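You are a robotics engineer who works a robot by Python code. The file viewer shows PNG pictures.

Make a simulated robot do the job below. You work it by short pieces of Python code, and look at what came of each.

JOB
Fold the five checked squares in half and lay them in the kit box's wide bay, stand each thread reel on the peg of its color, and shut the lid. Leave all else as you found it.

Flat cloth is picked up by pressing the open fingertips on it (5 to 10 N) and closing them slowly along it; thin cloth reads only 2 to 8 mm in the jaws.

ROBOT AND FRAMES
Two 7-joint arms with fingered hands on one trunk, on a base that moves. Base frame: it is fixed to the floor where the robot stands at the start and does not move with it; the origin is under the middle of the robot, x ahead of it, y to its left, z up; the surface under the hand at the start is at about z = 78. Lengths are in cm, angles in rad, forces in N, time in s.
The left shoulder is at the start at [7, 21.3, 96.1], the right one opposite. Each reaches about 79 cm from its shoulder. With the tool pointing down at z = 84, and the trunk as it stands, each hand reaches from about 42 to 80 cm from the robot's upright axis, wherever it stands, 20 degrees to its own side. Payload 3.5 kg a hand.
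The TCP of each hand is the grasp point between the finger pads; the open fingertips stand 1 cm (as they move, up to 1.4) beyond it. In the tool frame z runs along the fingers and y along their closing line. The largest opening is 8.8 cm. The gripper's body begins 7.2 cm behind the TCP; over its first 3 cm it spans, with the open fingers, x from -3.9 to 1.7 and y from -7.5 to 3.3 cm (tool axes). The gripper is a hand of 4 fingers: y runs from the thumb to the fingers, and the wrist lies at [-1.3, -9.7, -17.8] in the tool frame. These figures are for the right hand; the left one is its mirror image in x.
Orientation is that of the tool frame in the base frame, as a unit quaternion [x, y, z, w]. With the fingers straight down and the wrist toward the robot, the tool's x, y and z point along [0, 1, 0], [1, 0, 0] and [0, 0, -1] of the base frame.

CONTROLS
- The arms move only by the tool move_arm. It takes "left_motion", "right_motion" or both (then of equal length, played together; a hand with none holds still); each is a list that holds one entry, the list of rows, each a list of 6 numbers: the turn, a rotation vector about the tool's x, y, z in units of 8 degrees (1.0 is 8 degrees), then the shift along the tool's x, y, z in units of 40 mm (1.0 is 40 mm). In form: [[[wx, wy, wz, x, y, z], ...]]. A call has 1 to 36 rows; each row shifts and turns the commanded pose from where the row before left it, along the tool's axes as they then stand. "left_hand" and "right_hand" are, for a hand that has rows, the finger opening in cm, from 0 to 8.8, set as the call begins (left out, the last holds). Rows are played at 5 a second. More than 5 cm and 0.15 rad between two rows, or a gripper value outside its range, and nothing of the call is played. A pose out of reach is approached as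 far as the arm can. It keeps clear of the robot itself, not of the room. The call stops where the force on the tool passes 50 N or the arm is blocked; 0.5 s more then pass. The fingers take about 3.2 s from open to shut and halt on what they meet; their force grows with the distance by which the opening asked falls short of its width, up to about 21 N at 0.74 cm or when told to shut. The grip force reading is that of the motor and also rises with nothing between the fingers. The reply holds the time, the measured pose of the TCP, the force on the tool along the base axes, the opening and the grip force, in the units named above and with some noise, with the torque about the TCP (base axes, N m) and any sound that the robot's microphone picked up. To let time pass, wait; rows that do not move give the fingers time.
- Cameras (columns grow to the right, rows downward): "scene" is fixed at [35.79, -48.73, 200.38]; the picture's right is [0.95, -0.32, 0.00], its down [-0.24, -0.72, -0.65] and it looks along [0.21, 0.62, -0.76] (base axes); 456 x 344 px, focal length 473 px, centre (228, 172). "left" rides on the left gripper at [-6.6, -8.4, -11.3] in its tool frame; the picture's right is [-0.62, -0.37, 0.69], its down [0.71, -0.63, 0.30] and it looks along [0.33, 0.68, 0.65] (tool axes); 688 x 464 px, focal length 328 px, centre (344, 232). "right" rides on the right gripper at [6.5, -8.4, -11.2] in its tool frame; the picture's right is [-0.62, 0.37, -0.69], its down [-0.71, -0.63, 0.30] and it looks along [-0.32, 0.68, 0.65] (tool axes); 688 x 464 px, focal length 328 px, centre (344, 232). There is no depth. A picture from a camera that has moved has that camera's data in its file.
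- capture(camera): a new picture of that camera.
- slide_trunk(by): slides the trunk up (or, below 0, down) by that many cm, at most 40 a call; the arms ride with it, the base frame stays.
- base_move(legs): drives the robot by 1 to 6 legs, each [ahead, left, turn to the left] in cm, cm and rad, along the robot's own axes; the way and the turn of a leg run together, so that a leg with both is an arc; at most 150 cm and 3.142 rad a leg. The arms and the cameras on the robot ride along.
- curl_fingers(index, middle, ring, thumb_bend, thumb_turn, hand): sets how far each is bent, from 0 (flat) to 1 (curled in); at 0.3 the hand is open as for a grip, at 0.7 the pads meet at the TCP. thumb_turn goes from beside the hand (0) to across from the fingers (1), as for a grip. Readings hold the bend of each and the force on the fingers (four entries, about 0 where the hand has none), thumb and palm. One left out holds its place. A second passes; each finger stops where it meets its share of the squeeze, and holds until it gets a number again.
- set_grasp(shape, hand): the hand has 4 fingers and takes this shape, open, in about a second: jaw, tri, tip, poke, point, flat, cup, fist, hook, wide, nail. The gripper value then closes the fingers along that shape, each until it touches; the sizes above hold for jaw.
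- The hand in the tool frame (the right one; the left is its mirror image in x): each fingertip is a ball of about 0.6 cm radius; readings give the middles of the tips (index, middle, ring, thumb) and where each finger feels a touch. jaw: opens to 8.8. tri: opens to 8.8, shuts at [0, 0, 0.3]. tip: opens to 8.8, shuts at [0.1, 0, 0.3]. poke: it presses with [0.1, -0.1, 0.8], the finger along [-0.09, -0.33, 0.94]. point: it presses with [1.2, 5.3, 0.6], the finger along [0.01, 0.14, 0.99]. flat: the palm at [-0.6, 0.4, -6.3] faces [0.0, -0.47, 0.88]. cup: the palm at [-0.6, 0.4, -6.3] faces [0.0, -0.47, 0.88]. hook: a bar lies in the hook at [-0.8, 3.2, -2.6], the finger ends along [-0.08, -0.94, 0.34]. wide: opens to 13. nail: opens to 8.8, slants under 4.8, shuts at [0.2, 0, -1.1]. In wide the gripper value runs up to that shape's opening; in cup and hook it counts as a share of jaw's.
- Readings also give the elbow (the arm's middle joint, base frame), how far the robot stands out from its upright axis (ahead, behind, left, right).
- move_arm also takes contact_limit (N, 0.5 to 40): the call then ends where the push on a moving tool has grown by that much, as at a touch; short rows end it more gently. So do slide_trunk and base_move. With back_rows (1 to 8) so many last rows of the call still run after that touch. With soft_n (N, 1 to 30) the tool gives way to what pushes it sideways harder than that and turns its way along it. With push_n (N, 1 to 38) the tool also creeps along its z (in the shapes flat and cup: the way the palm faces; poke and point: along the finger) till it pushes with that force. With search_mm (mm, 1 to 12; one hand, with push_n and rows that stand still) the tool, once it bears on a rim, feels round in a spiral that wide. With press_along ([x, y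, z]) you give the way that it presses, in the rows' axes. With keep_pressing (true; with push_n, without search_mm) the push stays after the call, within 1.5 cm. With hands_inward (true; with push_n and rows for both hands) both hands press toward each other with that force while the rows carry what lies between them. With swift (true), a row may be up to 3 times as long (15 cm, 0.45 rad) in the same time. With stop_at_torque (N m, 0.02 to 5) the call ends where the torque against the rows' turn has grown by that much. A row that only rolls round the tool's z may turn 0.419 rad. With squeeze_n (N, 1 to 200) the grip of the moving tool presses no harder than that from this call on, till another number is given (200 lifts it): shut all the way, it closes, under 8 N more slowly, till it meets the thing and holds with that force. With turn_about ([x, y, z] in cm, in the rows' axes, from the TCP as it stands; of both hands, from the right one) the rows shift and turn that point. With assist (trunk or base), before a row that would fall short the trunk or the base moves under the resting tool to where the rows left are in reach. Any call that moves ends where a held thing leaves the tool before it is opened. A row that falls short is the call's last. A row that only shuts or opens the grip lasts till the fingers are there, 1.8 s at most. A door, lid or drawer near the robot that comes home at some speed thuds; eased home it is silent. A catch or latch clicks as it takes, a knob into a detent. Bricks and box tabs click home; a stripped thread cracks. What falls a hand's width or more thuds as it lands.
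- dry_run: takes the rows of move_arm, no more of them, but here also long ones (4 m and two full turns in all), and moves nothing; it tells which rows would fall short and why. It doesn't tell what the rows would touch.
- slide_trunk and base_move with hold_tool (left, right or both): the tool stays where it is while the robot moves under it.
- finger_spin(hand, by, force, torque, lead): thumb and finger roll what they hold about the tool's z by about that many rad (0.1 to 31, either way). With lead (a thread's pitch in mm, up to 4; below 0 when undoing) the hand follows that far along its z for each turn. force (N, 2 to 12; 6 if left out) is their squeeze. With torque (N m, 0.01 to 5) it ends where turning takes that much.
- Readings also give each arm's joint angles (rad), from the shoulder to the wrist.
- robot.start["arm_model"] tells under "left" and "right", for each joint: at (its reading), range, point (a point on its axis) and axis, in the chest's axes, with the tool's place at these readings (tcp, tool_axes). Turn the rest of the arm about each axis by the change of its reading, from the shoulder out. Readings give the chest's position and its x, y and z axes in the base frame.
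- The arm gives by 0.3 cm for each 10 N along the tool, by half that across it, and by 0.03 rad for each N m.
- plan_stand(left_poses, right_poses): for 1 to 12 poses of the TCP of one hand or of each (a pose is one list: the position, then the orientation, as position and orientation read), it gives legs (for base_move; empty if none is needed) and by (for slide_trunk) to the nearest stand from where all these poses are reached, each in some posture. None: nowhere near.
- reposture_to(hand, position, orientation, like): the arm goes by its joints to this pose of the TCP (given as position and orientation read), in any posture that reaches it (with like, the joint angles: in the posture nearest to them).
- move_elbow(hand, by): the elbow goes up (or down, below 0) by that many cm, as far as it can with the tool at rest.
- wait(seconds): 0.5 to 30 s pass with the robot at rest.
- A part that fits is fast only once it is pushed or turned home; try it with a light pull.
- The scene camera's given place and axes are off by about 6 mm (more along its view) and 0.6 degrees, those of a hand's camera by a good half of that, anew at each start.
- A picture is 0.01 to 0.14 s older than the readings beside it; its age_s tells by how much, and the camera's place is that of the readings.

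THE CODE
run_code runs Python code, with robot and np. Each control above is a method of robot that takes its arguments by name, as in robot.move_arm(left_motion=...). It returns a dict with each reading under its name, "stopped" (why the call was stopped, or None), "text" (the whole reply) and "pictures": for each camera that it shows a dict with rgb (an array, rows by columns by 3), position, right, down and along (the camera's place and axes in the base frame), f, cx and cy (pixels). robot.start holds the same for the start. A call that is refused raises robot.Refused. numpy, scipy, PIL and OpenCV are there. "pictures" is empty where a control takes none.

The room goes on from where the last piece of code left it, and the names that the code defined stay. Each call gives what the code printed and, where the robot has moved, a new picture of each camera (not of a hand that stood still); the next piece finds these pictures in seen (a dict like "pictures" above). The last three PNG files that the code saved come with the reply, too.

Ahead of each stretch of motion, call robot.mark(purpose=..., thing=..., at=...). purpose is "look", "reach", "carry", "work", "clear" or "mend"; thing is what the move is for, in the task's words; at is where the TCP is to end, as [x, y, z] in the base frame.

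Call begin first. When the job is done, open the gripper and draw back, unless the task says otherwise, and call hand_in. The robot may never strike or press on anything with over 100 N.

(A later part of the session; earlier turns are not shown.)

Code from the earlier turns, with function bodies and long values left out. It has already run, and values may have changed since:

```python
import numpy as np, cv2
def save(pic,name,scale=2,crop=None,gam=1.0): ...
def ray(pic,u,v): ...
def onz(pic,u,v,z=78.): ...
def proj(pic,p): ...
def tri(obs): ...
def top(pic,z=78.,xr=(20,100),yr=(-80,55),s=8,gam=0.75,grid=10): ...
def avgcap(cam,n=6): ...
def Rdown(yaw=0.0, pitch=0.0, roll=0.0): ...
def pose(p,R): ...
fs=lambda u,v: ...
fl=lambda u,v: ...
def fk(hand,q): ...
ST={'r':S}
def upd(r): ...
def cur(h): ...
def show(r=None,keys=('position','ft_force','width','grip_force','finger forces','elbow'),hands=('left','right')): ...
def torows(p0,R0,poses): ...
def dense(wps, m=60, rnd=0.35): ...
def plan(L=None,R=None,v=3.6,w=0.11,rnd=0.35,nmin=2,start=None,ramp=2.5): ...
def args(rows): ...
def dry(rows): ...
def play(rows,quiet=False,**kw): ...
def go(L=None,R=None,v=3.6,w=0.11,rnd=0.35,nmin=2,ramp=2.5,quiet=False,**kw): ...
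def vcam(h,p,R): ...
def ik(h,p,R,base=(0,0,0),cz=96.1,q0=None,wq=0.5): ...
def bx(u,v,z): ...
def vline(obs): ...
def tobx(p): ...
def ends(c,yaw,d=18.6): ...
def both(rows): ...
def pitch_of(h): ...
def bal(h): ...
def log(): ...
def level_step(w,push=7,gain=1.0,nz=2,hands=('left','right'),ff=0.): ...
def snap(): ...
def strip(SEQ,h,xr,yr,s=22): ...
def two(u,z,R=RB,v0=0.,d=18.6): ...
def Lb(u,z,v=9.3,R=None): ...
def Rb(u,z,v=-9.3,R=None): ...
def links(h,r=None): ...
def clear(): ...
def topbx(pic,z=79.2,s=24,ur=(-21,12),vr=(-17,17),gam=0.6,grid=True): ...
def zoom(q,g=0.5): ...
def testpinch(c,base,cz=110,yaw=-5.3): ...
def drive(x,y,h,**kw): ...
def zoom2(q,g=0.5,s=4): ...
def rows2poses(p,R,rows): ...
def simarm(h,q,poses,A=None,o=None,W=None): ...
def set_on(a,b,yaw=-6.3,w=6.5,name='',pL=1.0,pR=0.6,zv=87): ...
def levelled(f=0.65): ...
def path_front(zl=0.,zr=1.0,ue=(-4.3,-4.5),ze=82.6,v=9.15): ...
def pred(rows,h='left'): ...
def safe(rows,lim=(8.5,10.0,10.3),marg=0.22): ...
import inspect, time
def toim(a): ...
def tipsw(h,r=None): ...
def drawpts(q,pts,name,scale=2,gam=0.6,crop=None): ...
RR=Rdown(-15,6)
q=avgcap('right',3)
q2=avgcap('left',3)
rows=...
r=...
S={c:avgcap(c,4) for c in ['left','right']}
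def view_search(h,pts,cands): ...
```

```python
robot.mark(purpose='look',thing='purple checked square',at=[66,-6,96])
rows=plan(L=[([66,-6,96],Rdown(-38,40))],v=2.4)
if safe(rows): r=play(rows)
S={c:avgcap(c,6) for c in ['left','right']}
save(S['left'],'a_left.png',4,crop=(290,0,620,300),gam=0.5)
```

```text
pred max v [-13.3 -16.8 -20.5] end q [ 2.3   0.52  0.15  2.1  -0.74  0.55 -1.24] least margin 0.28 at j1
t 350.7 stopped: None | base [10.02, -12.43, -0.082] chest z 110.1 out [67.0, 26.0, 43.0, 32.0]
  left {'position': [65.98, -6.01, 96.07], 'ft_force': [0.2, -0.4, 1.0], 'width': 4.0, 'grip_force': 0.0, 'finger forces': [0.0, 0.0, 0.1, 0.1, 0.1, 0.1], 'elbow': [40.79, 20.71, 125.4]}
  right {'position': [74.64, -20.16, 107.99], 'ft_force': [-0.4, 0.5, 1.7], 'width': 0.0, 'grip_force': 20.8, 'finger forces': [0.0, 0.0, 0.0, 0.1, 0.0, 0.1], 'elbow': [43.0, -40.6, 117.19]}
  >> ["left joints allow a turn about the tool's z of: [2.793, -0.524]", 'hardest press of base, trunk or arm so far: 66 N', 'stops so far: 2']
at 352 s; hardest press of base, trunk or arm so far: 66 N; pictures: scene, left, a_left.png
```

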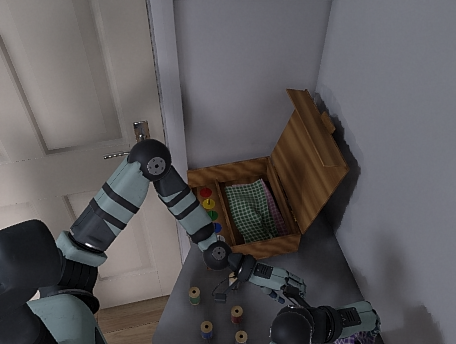

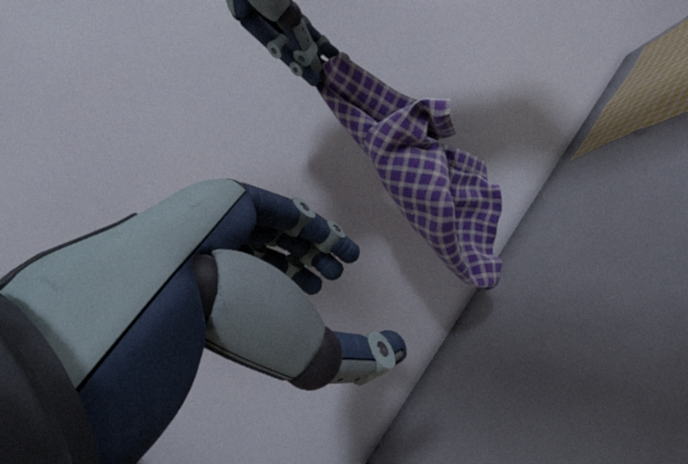

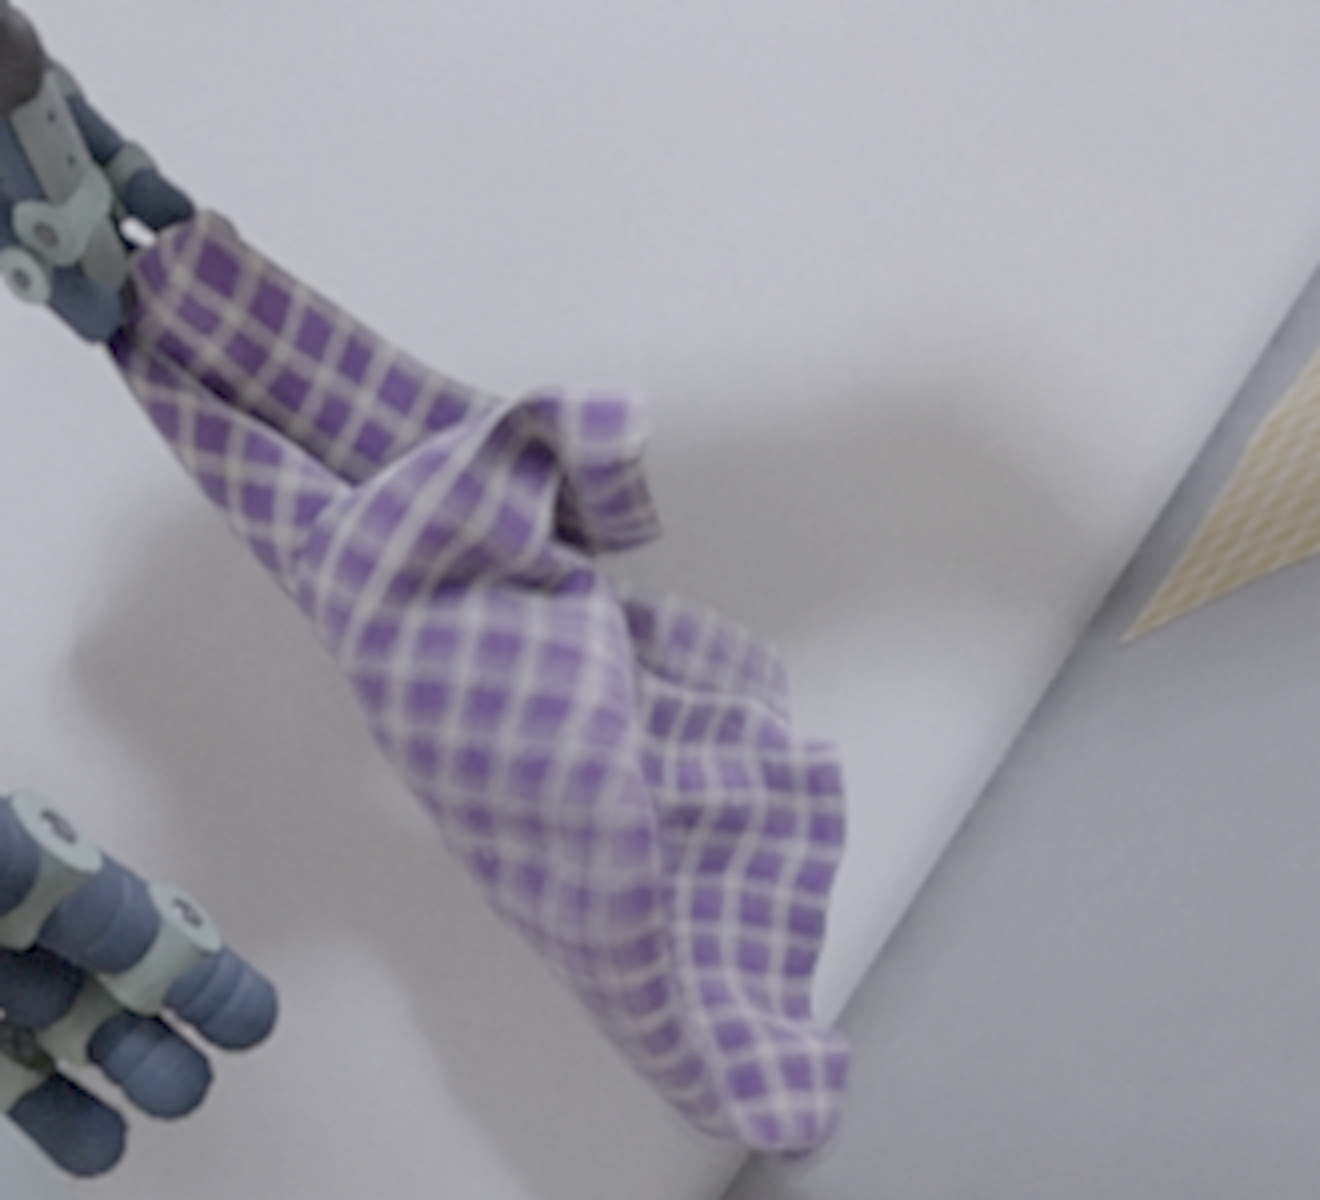

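```python
for y,pt in ((-50,20),(-60,25),(-70,30),(60,20),(90,15)):
    rows=plan(R=[([72,-22,108],Rdown(y,pt))],v=2.4); d=robot.dry_run(**args(rows)); print(y,pt,d['text'].split('\n')[0][:200])
```

```text
-50 20 right hand would fall short: row 8, 9 (row 8: the arm would meet the robot's body; short by 0.4 cm and 0.105 rad; the last pose is in reach with the trunk moved by -5.0 cm; with assist the robot looks
-60 25 right hand would fall short: row 7, 8, 9, 10 (row 7: the arm would meet the robot's body; short by 0.2 cm and 0.07 rad; another posture of the arm reaches the last pose; with assist the robot looks fo
-70 30 right hand would fall short: row 7, 8, 9, 10, 11, 12 (row 7: the arm would meet the robot's body; short by 0.2 cm and 0.07 rad; the last pose is in reach with the trunk moved by -5.0 cm; with assist t
60 20 every row is in reach
90 15 every row is in reach
at 352 s; hardest press of base, trunk or arm so far: 66 N; pictures: scene
```

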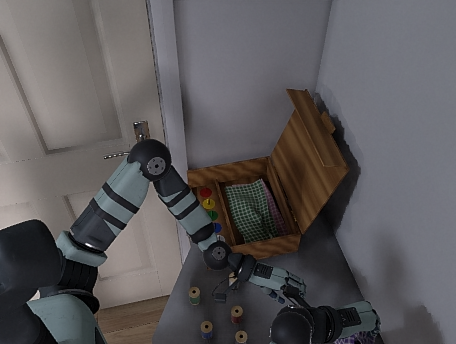

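```python
robot.mark(purpose='mend',thing='purple checked square (turn its open side to the left hand)',at=[72,-20,108])
rows=plan(R=[([72,-20,108],Rdown(90,20))],v=2.4,w=0.12)
if safe(rows): r=play(rows)
r=upd(robot.wait(seconds=1.5))
S={c:avgcap(c,4) for c in ['left','right']}
save(S['left'],'a_left.png',4,crop=(290,0,620,340),gam=0.5); save(S['right'],'a_right.png',3,crop=(0,150,420,464),gam=0.5)
```

```text
t 355.8 stopped: None | base [10.02, -12.43, -0.082] chest z 110.18 out [69.0, 26.0, 43.0, 28.0]
  left {'position': [65.95, -6.0, 96.04], 'ft_force': [0.4, -0.4, 0.8], 'width': 4.0, 'grip_force': 0.1, 'finger forces': [0.1, 0.1, 0.0, 0.0, 0.0, 0.0], 'elbow': [40.89, 20.69, 125.39]}
  right {'position': [72.28, -20.02, 108.01], 'ft_force': [-0.6, -0.1, 0.7], 'width': 0.0, 'grip_force': 20.7, 'finger forces': [0.0, 0.1, 0.1, 0.0, 0.0, 0.0], 'elbow': [43.8, -34.53, 117.01]}
  >> ["right joints allow a turn about the tool's z of: [0.0, 0.0]", 'hardest press of base, trunk or arm so far: 66 N', 'stops so far: 2']
at 359 s; hardest press of base, trunk or arm so far: 66 N; pictures: scene, right, a_left.png, a_right.png
```

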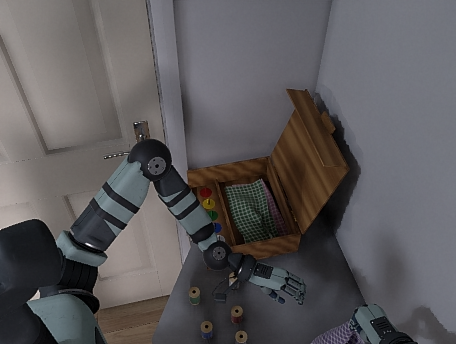

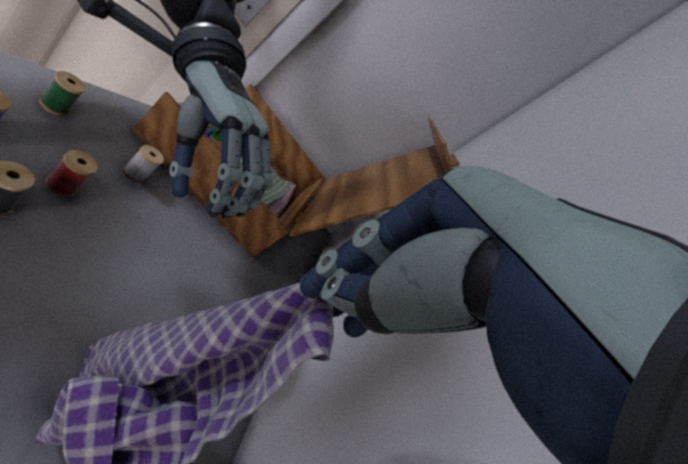

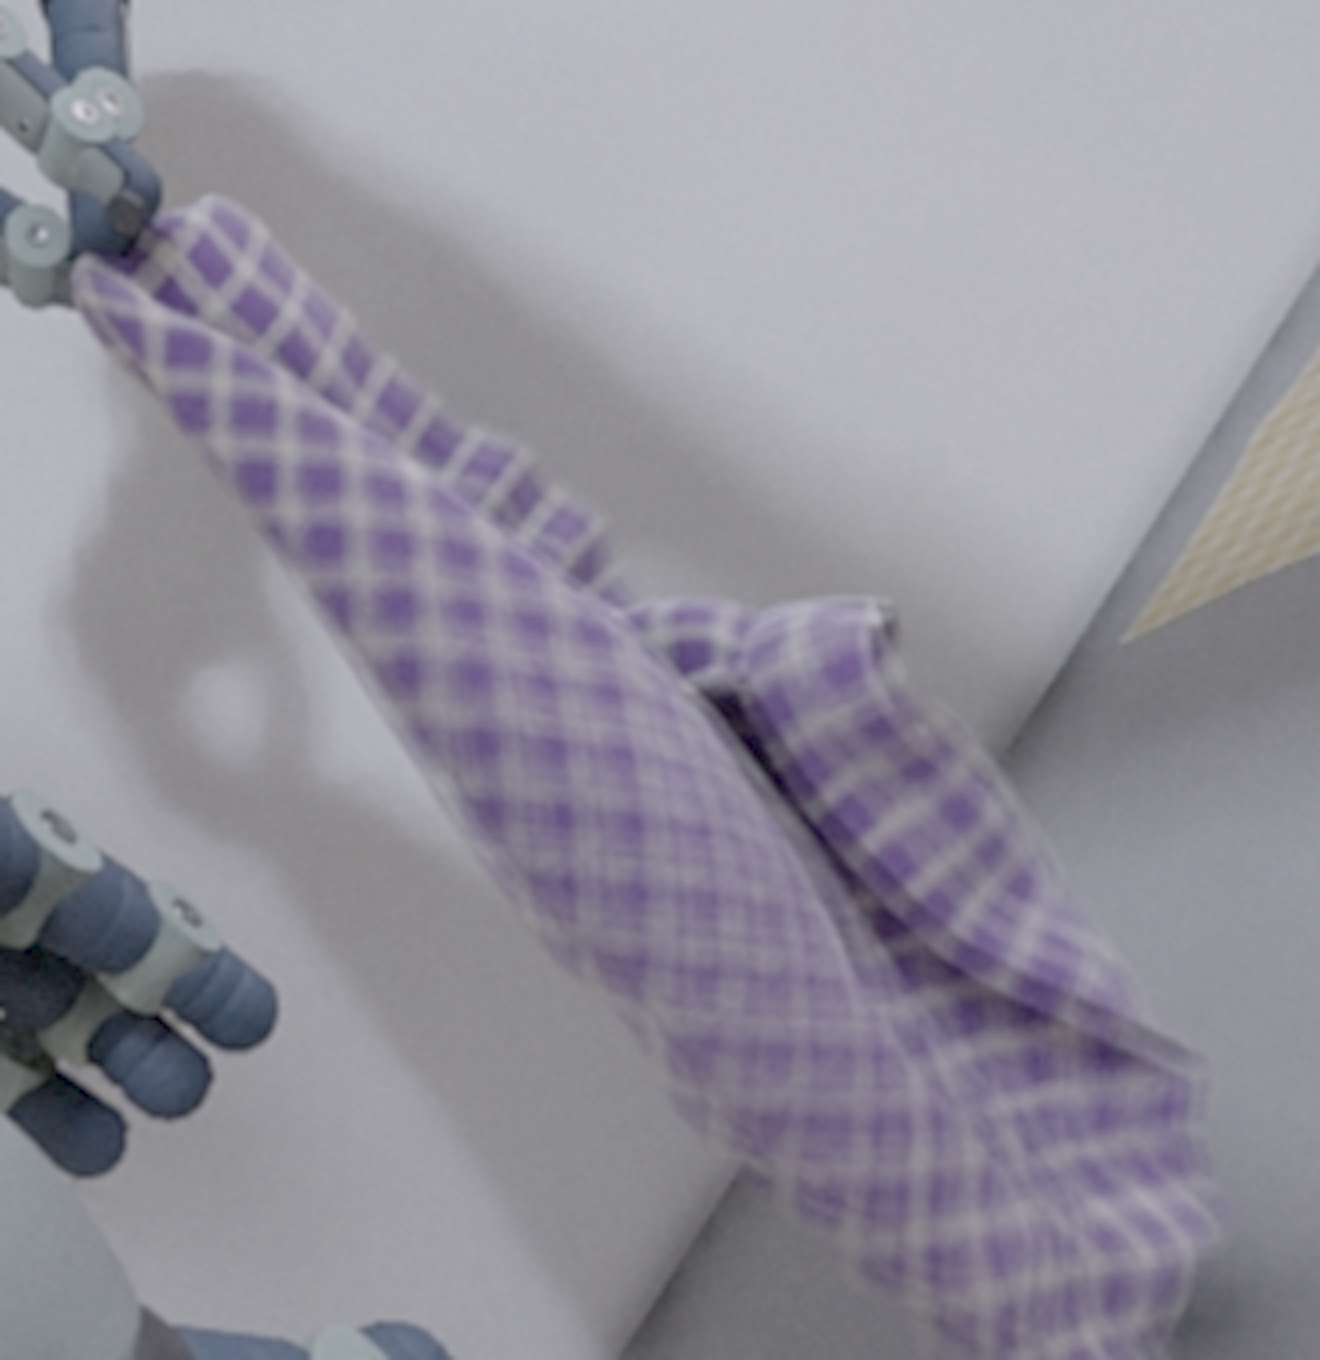

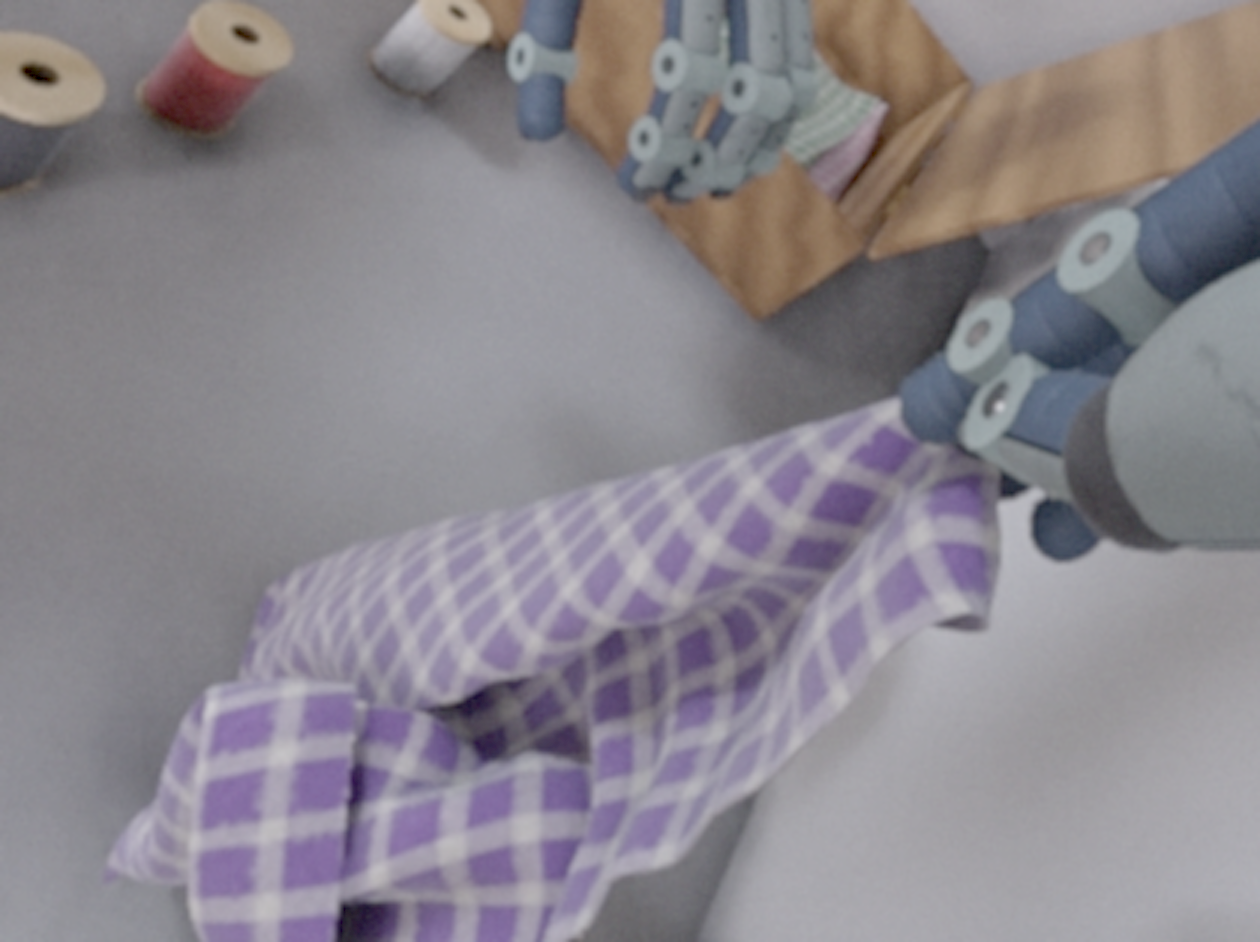

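```python
time.sleep(3)
S={c:avgcap(c,3) for c in ['left','right']}
save(S['left'],'a_left.png',3,crop=(290,0,688,464),gam=0.5); save(S['right'],'a_right.png',3,crop=(0,150,420,464),gam=0.5)
```

```text
at 359 s; hardest press of base, trunk or arm so far: 66 N; pictures: a_left.png, a_right.png
```

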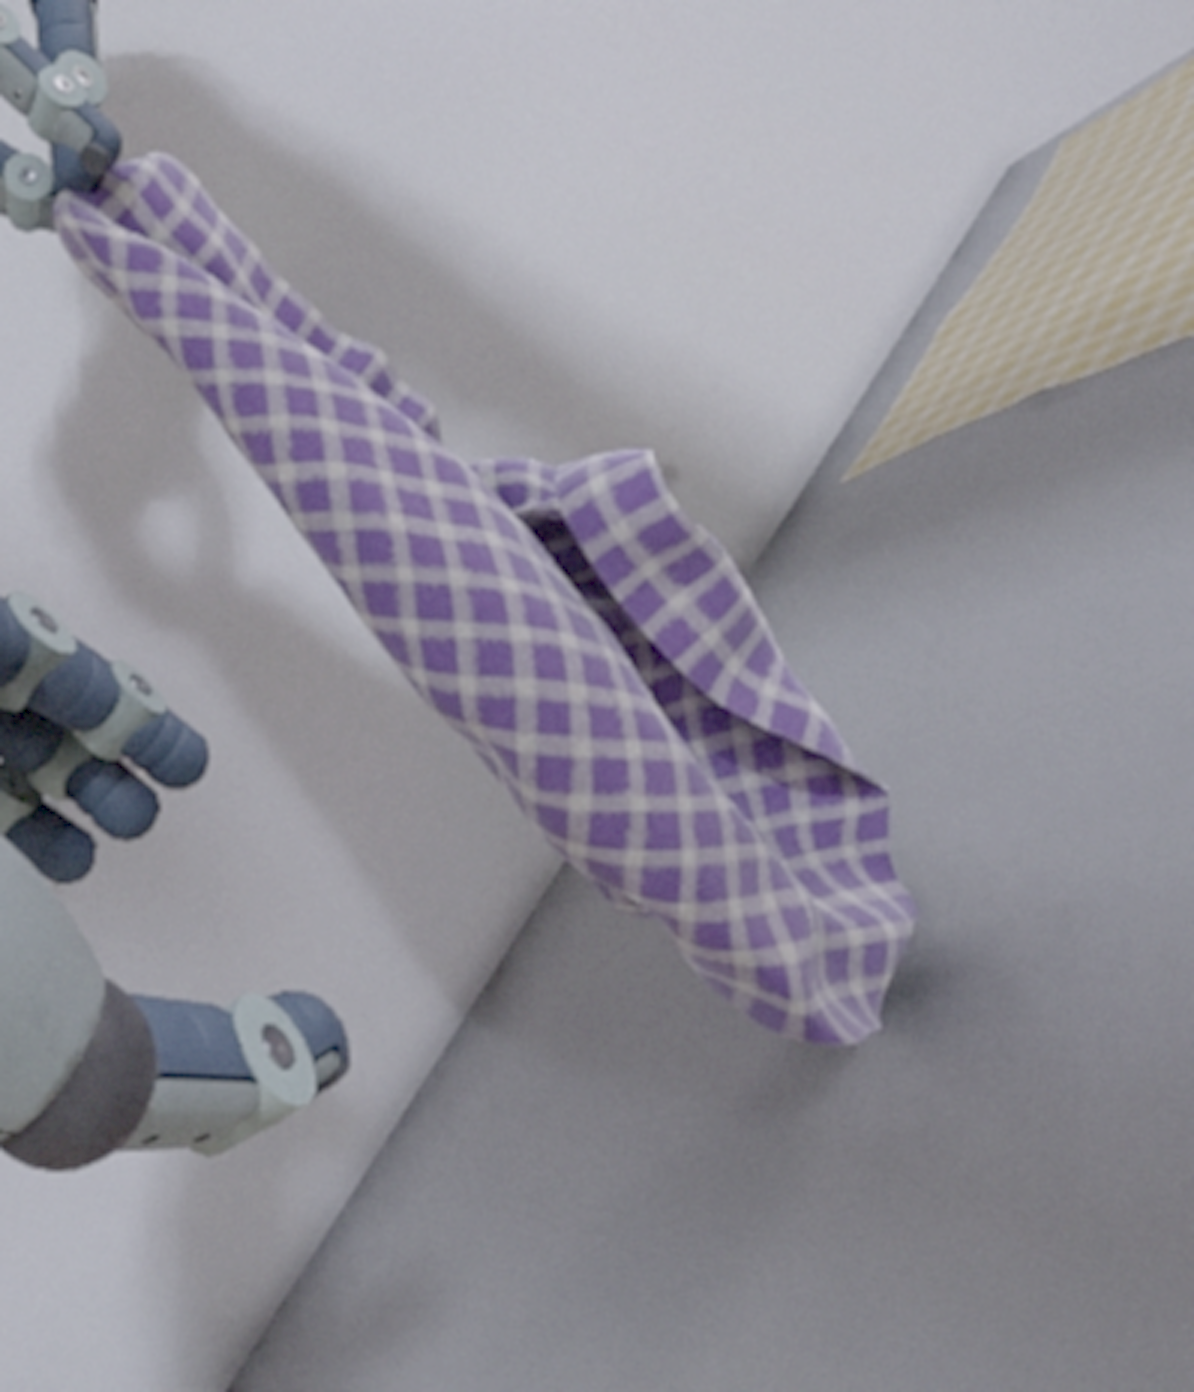

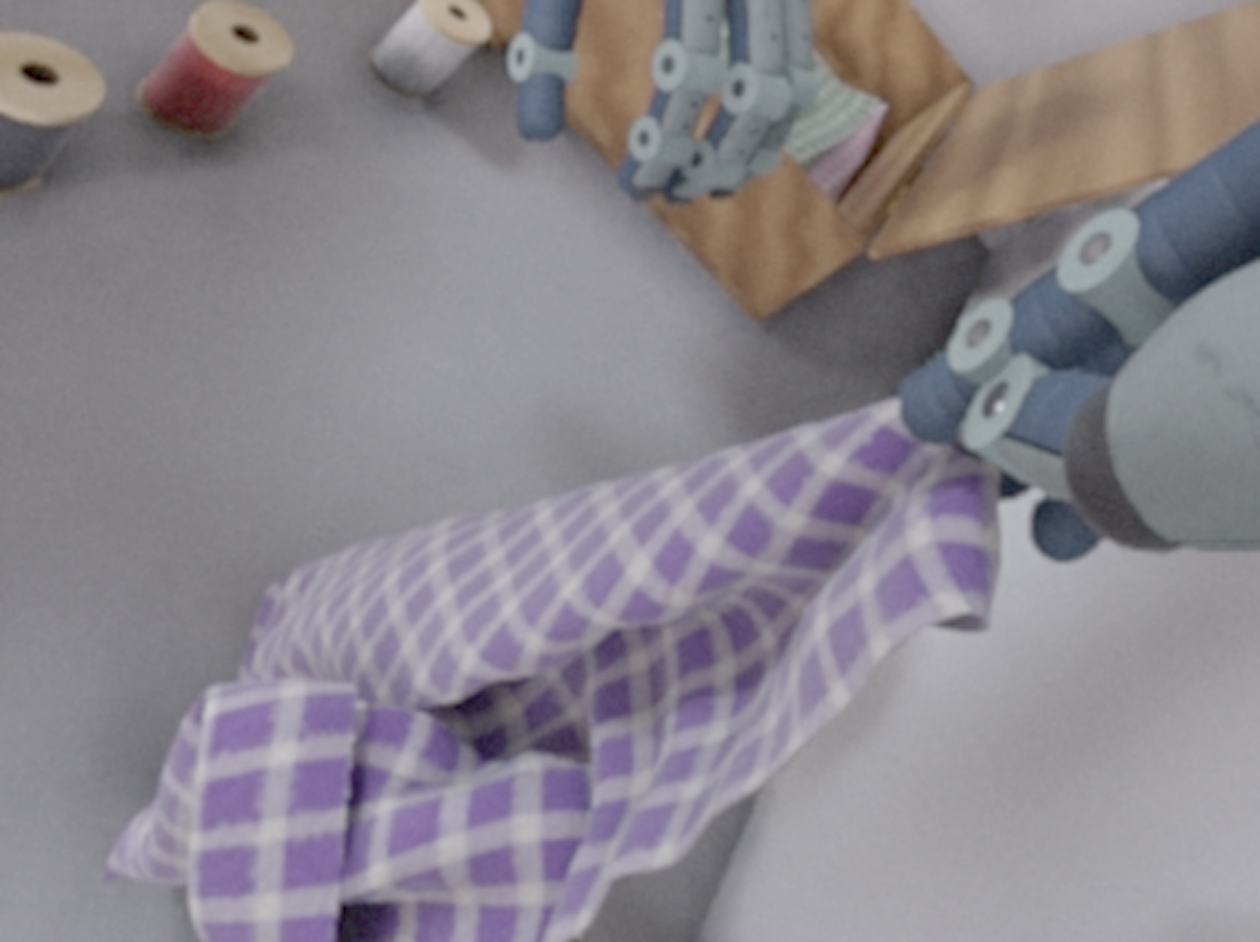

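```python
r=upd(robot.wait(seconds=4))
S={c:avgcap(c,3) for c in ['left','right']}
save(S['left'],'a_left.png',3,crop=(290,0,688,464),gam=0.5); save(S['right'],'a_right.png',3,crop=(0,150,420,464),gam=0.5)
```

```text
at 363 s; hardest press of base, trunk or arm so far: 66 N; pictures: scene, a_left.png, a_right.png
```

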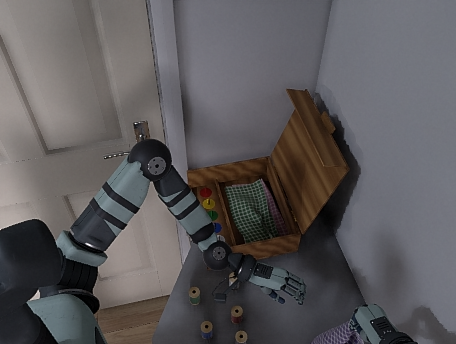

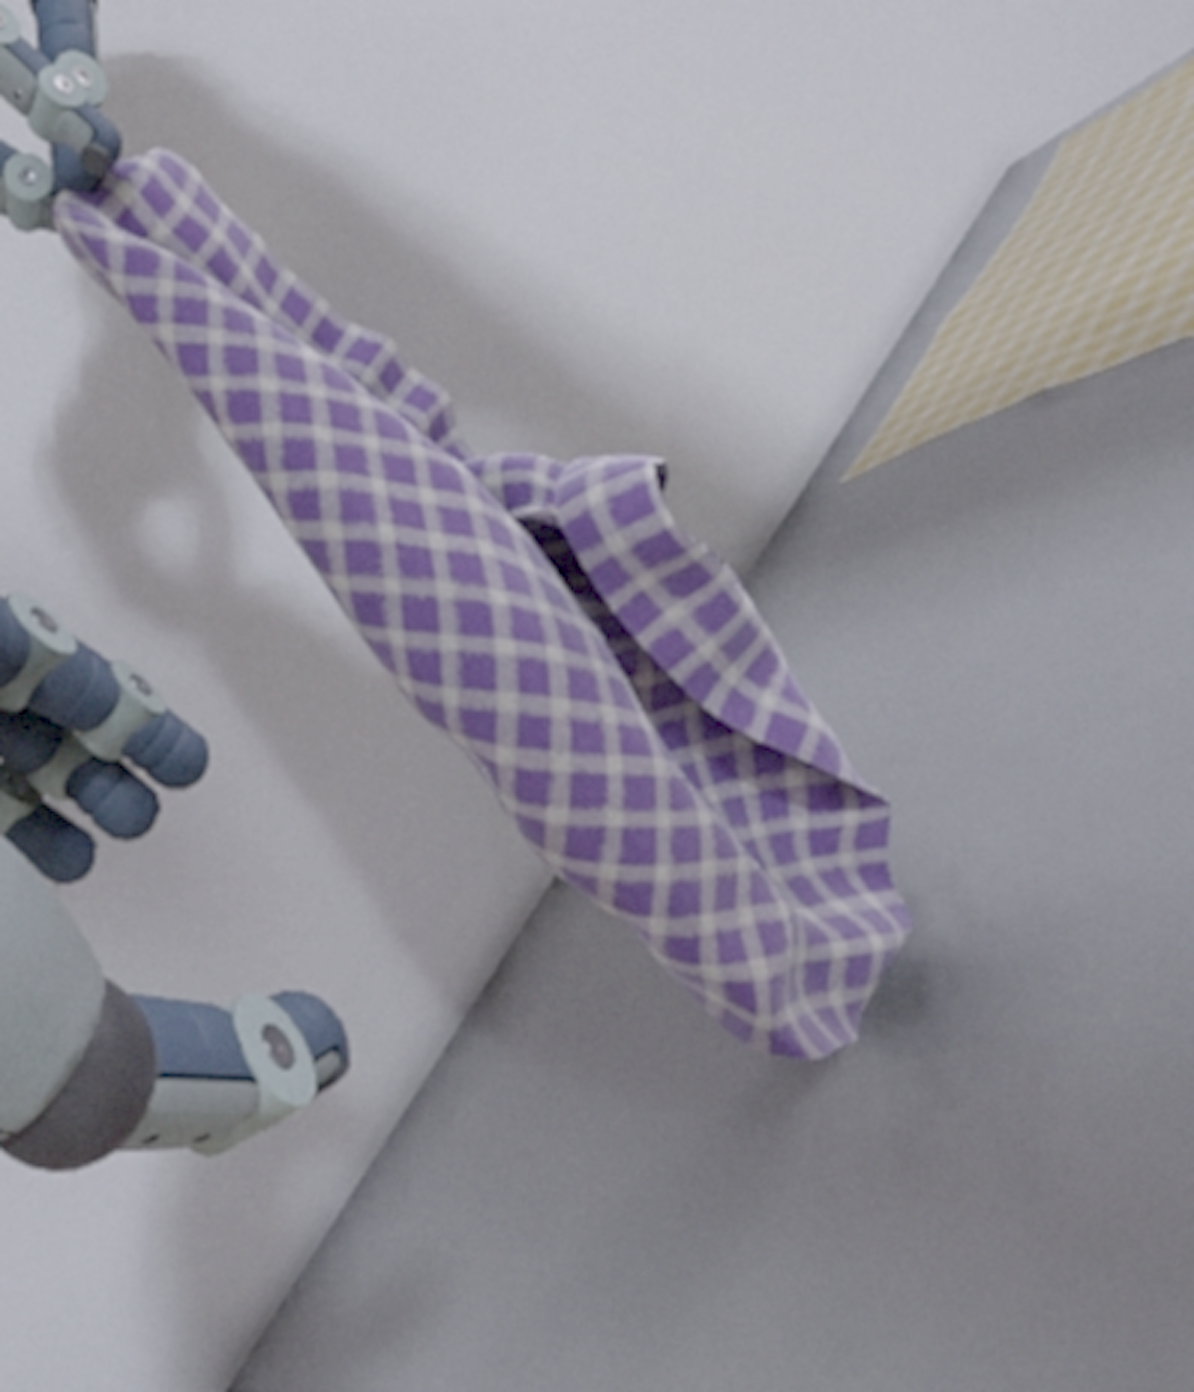

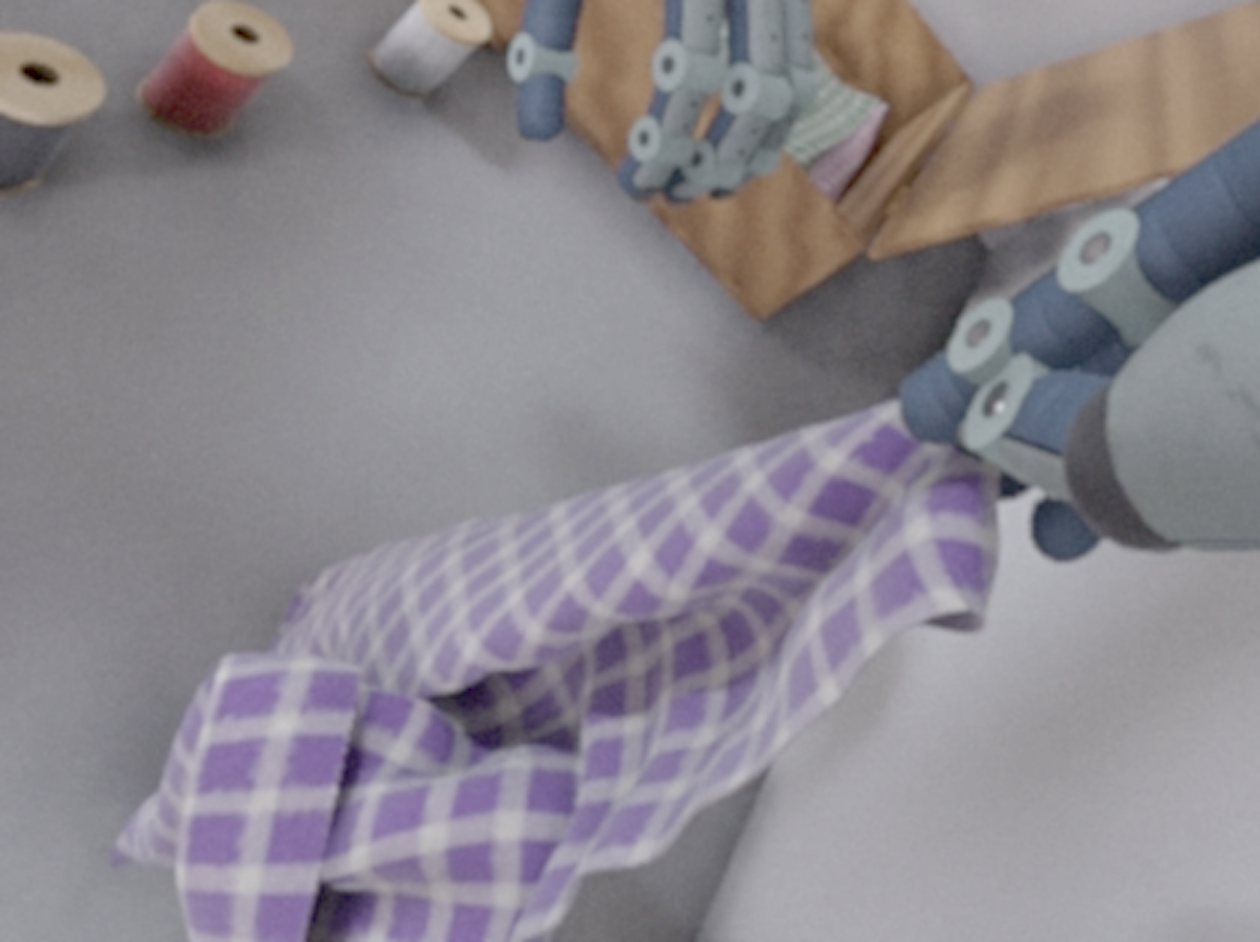

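```python
S={c:avgcap(c,3) for c in ['left','right']}
L_,R_=S['left'],S['right']
save(L_,'a_left.png',7,crop=(430,120,610,300),gam=0.5); save(R_,'a_right.png',7,crop=(20,330,220,464),gam=0.5)
print(np.round(L_['position'],1),np.round(R_['position'],1))
```

```text
[51.3 -2.8 99.2] [ 65.6 -31.7 115.6]
at 363 s; hardest press of base, trunk or arm so far: 66 N; pictures: a_left.png, a_right.png
```

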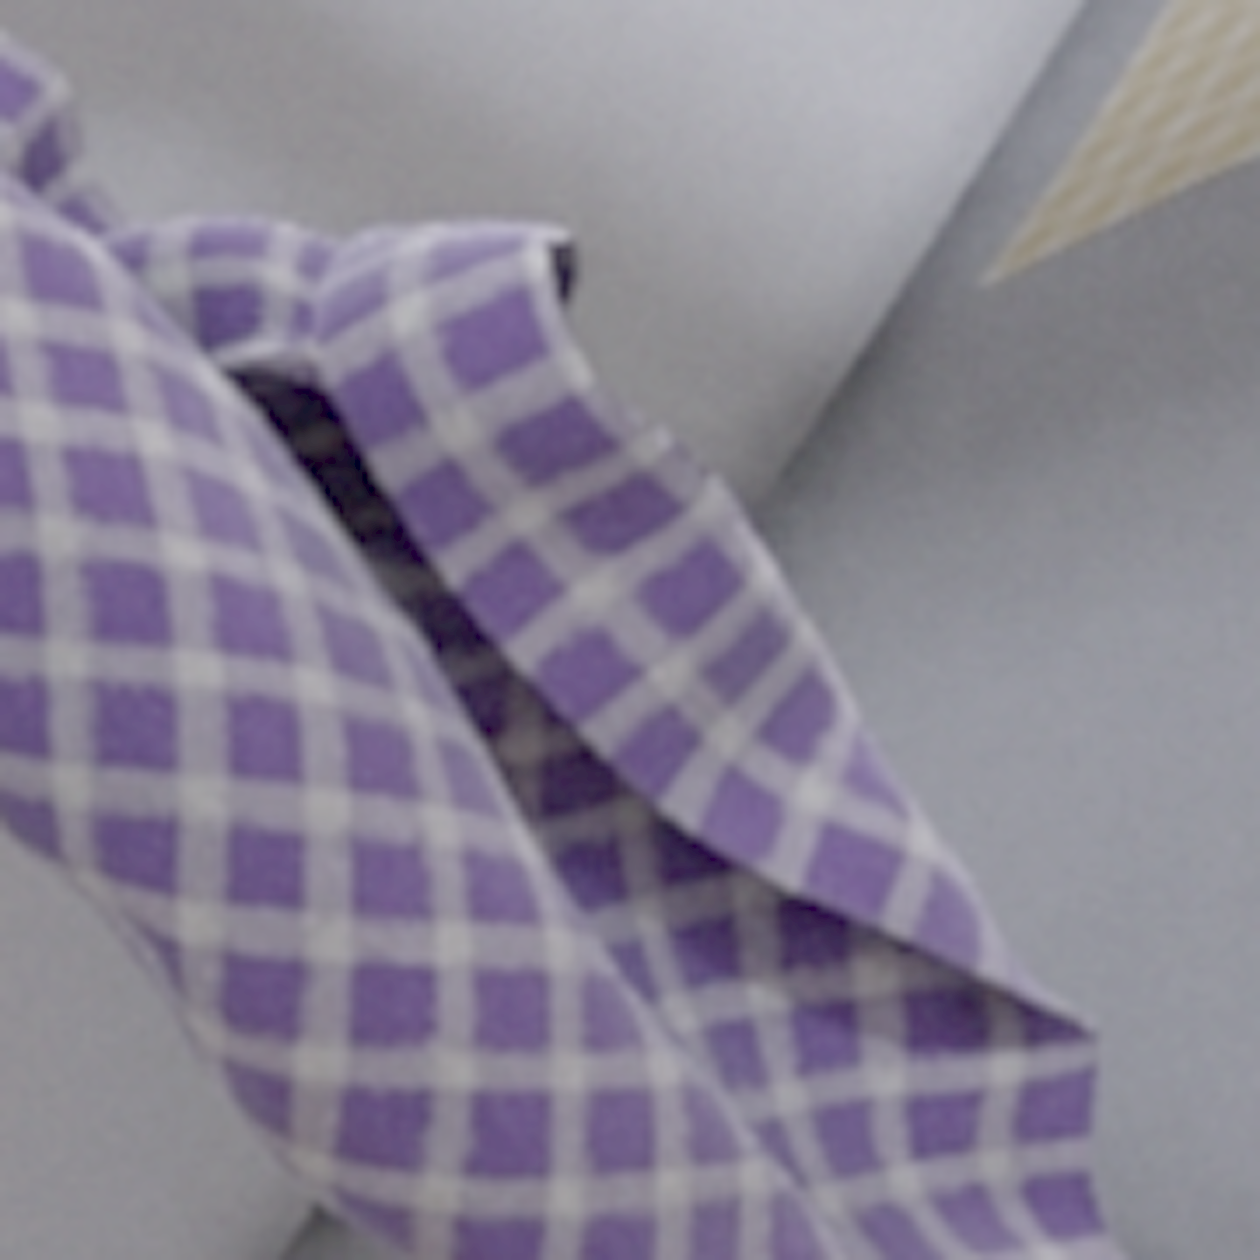

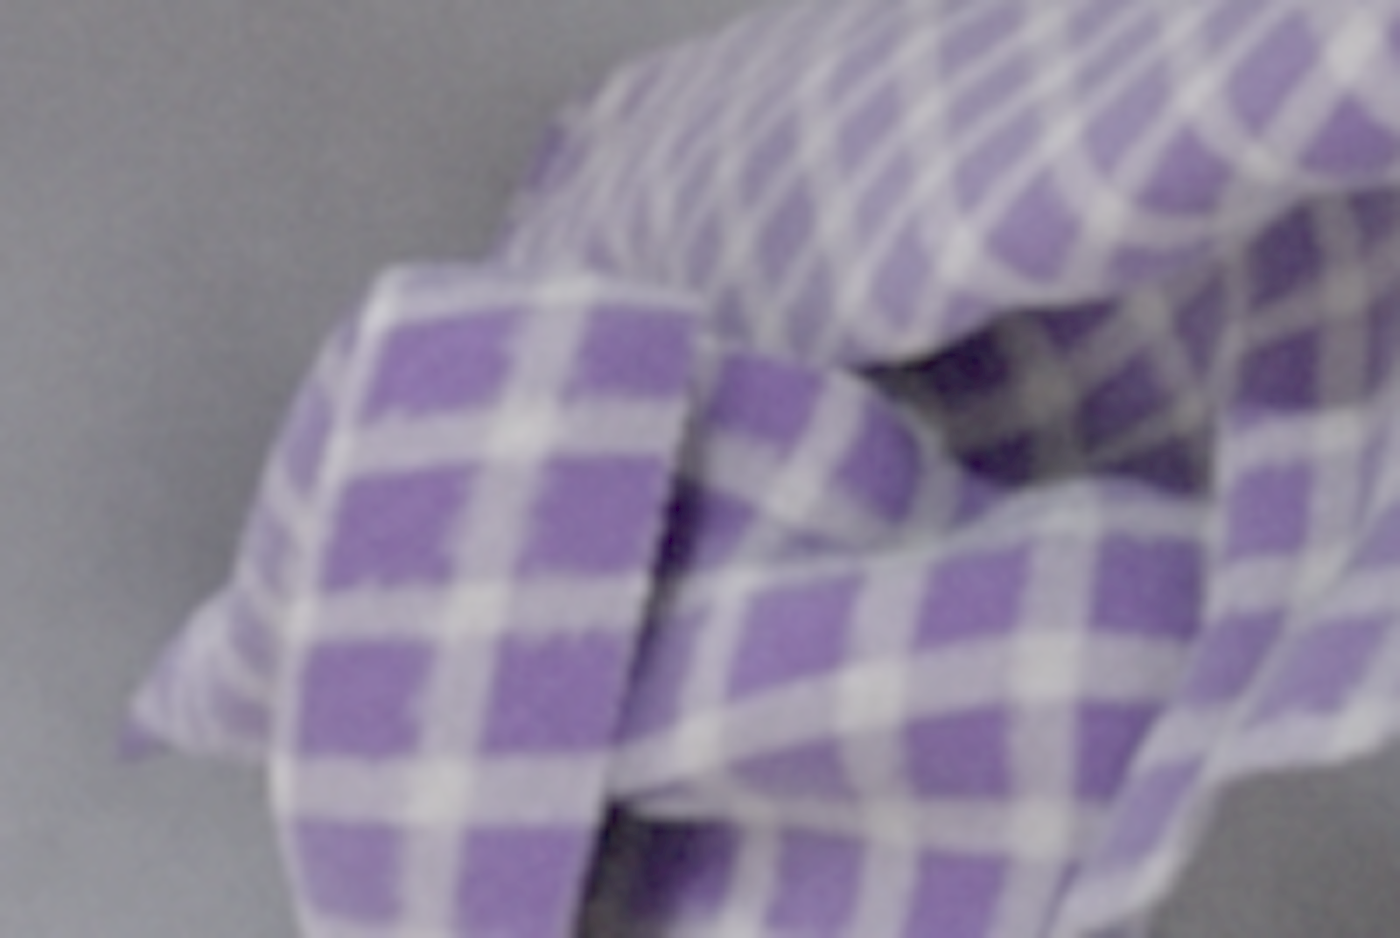

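```python
print('tip',tri([(L_,508.6,154),(R_,75,368.9)]))
print('inner',tri([(L_,476.4,168.6),(R_,120.7,373.6)]))
print('bottom',tri([(L_,586.4,267.9),(R_,37.1,437.9)]))
sc=avgcap('scene',4); save(sc,'a_scene.png',10,crop=(290,290,400,344),gam=0.6)
```

```text
tip (array([ 68.2 , -20.79,  92.46]), array([0.27, 0.27]))
inner (array([ 70.29, -19.96,  93.08]), array([0.3, 0.3]))
bottom (array([ 70.93, -20.45,  81.1 ]), array([0.45, 0.45]))
at 363 s; hardest press of base, trunk or arm so far: 66 N; pictures: a_scene.png
```

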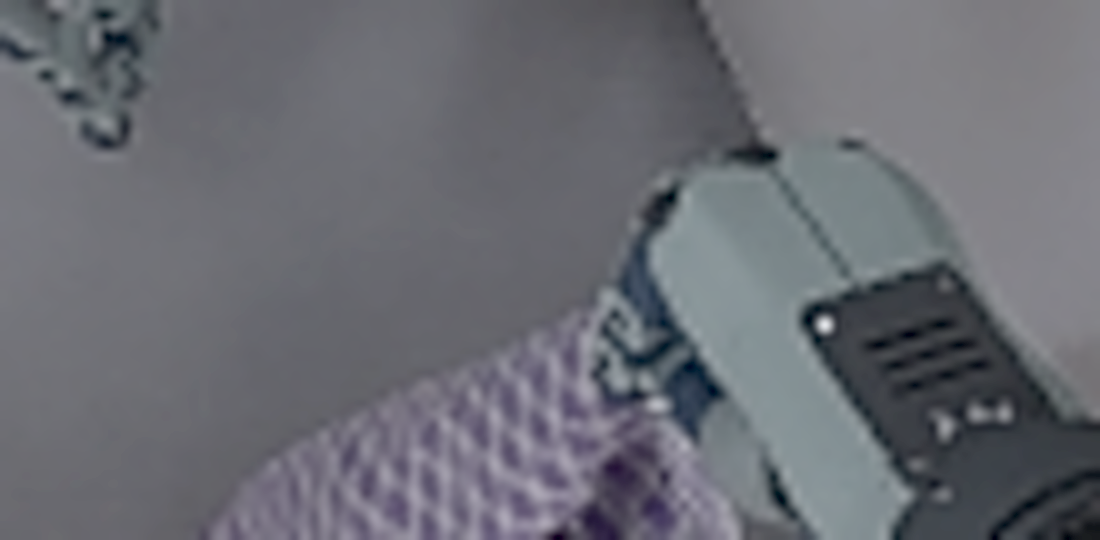

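```python
for uv in ((67,400),(60,440),(63,463)):
    print(uv,tri([(L_,511,156),(R_,*uv)]), np.round(onz(R_,*uv,z=92.5),1))
print('inner',np.round(onz(R_,107,445,z=93),1))
for y,pt in ((-15,55),(-25,55),(-5,55),(-15,65)):
    rows=plan(L=[([62,-19,94],Rdown(y,pt)),([69,-23,92.6],Rdown(y,pt))],v=2.4); d=robot.dry_run(**args(rows)); print(y,pt,d['text'].split('\n')[0][:200]); pred(rows)
print(ST['r']['right_joint angles'],ST['r']['right_elbow'])
```

```text
(67, 400) (array([ 69.17, -21.92,  91.81]), array([0.35, 0.35])) [ 68.8 -22.4  92.5]
(60, 440) (array([ 70.41, -23.32,  91.27]), array([0.42, 0.42])) [ 69.8 -24.   92.5]
(63, 463) (array([ 71.27, -24.07,  90.99]), array([0.32, 0.32])) [ 70.7 -24.7  92.5]
inner [ 71.9 -23.5  93. ]
-15 55 every row is in reach
pred max v [-13.8 -21.  -27.2] end q [ 0.98  0.19  1.55  1.62 -1.14  0.87 -2.69] least margin 0.01 at j7
-25 55 every row is in reach
pred max v [-13.7 -20.9 -27.1] end q [ 1.32  0.32  1.16  1.69 -0.94  0.92 -2.13] least margin 0.15 at j5
-5 55 every row is in reach
pred max v [-13.8 -21.1 -27.3] end q [ 1.58 -0.04  0.76  1.53 -1.13  1.59 -1.89] least margin 0.14 at j6
-15 65 every row is in reach
pred max v [-13.7 -20.9 -27.2] end q [ 0.87  0.15  1.57  1.52 -1.22  0.59 -2.74] least margin 0.00 at j7
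[1.855, 0.012, 1.025, 0.227, 0.284, -1.56, -1.663] [43.8, -34.53, 117.01]
at 363 s; hardest press of base, trunk or arm so far: 66 N; pictures: scene
```

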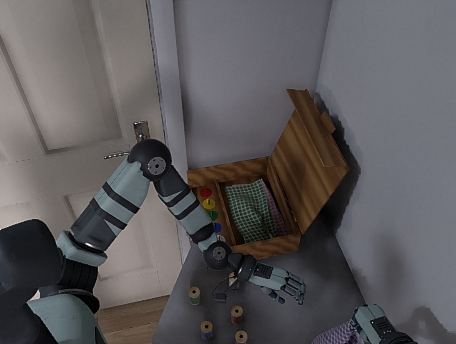

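```python
robot.mark(purpose='mend',thing='purple checked square (reach the hooked corner)',at=[59,-8,94])
rows=plan(R=[([72,-18,108.5],Rdown(65,20)),([72,-13,109],Rdown(40,22))],L=[([61,-6,95],Rdown(-30,48)),([59.5,-8,94.5],Rdown(-25,52))],v=1.6,w=0.08)
if safe(rows): r=play(rows)
r=upd(robot.wait(seconds=2))
time.sleep(3)
S={c:avgcap(c,3) for c in ['left','right']}
L_,R_=S['left'],S['right']
save(L_,'a_left.png',3,crop=(200,0,688,464),gam=0.5); save(R_,'a_right.png',3,crop=(0,150,420,464),gam=0.5)
```

```text
pred max v [ -7.9 -20.5 -26.6] end q [ 1.32  0.81  0.99  2.37 -1.32  0.8  -2.6 ] least margin 0.14 at j5
NEAR A JOINT LIMIT BY THE WALL
at 365 s; hardest press of base, trunk or arm so far: 66 N; pictures: scene, a_left.png, a_right.png
```

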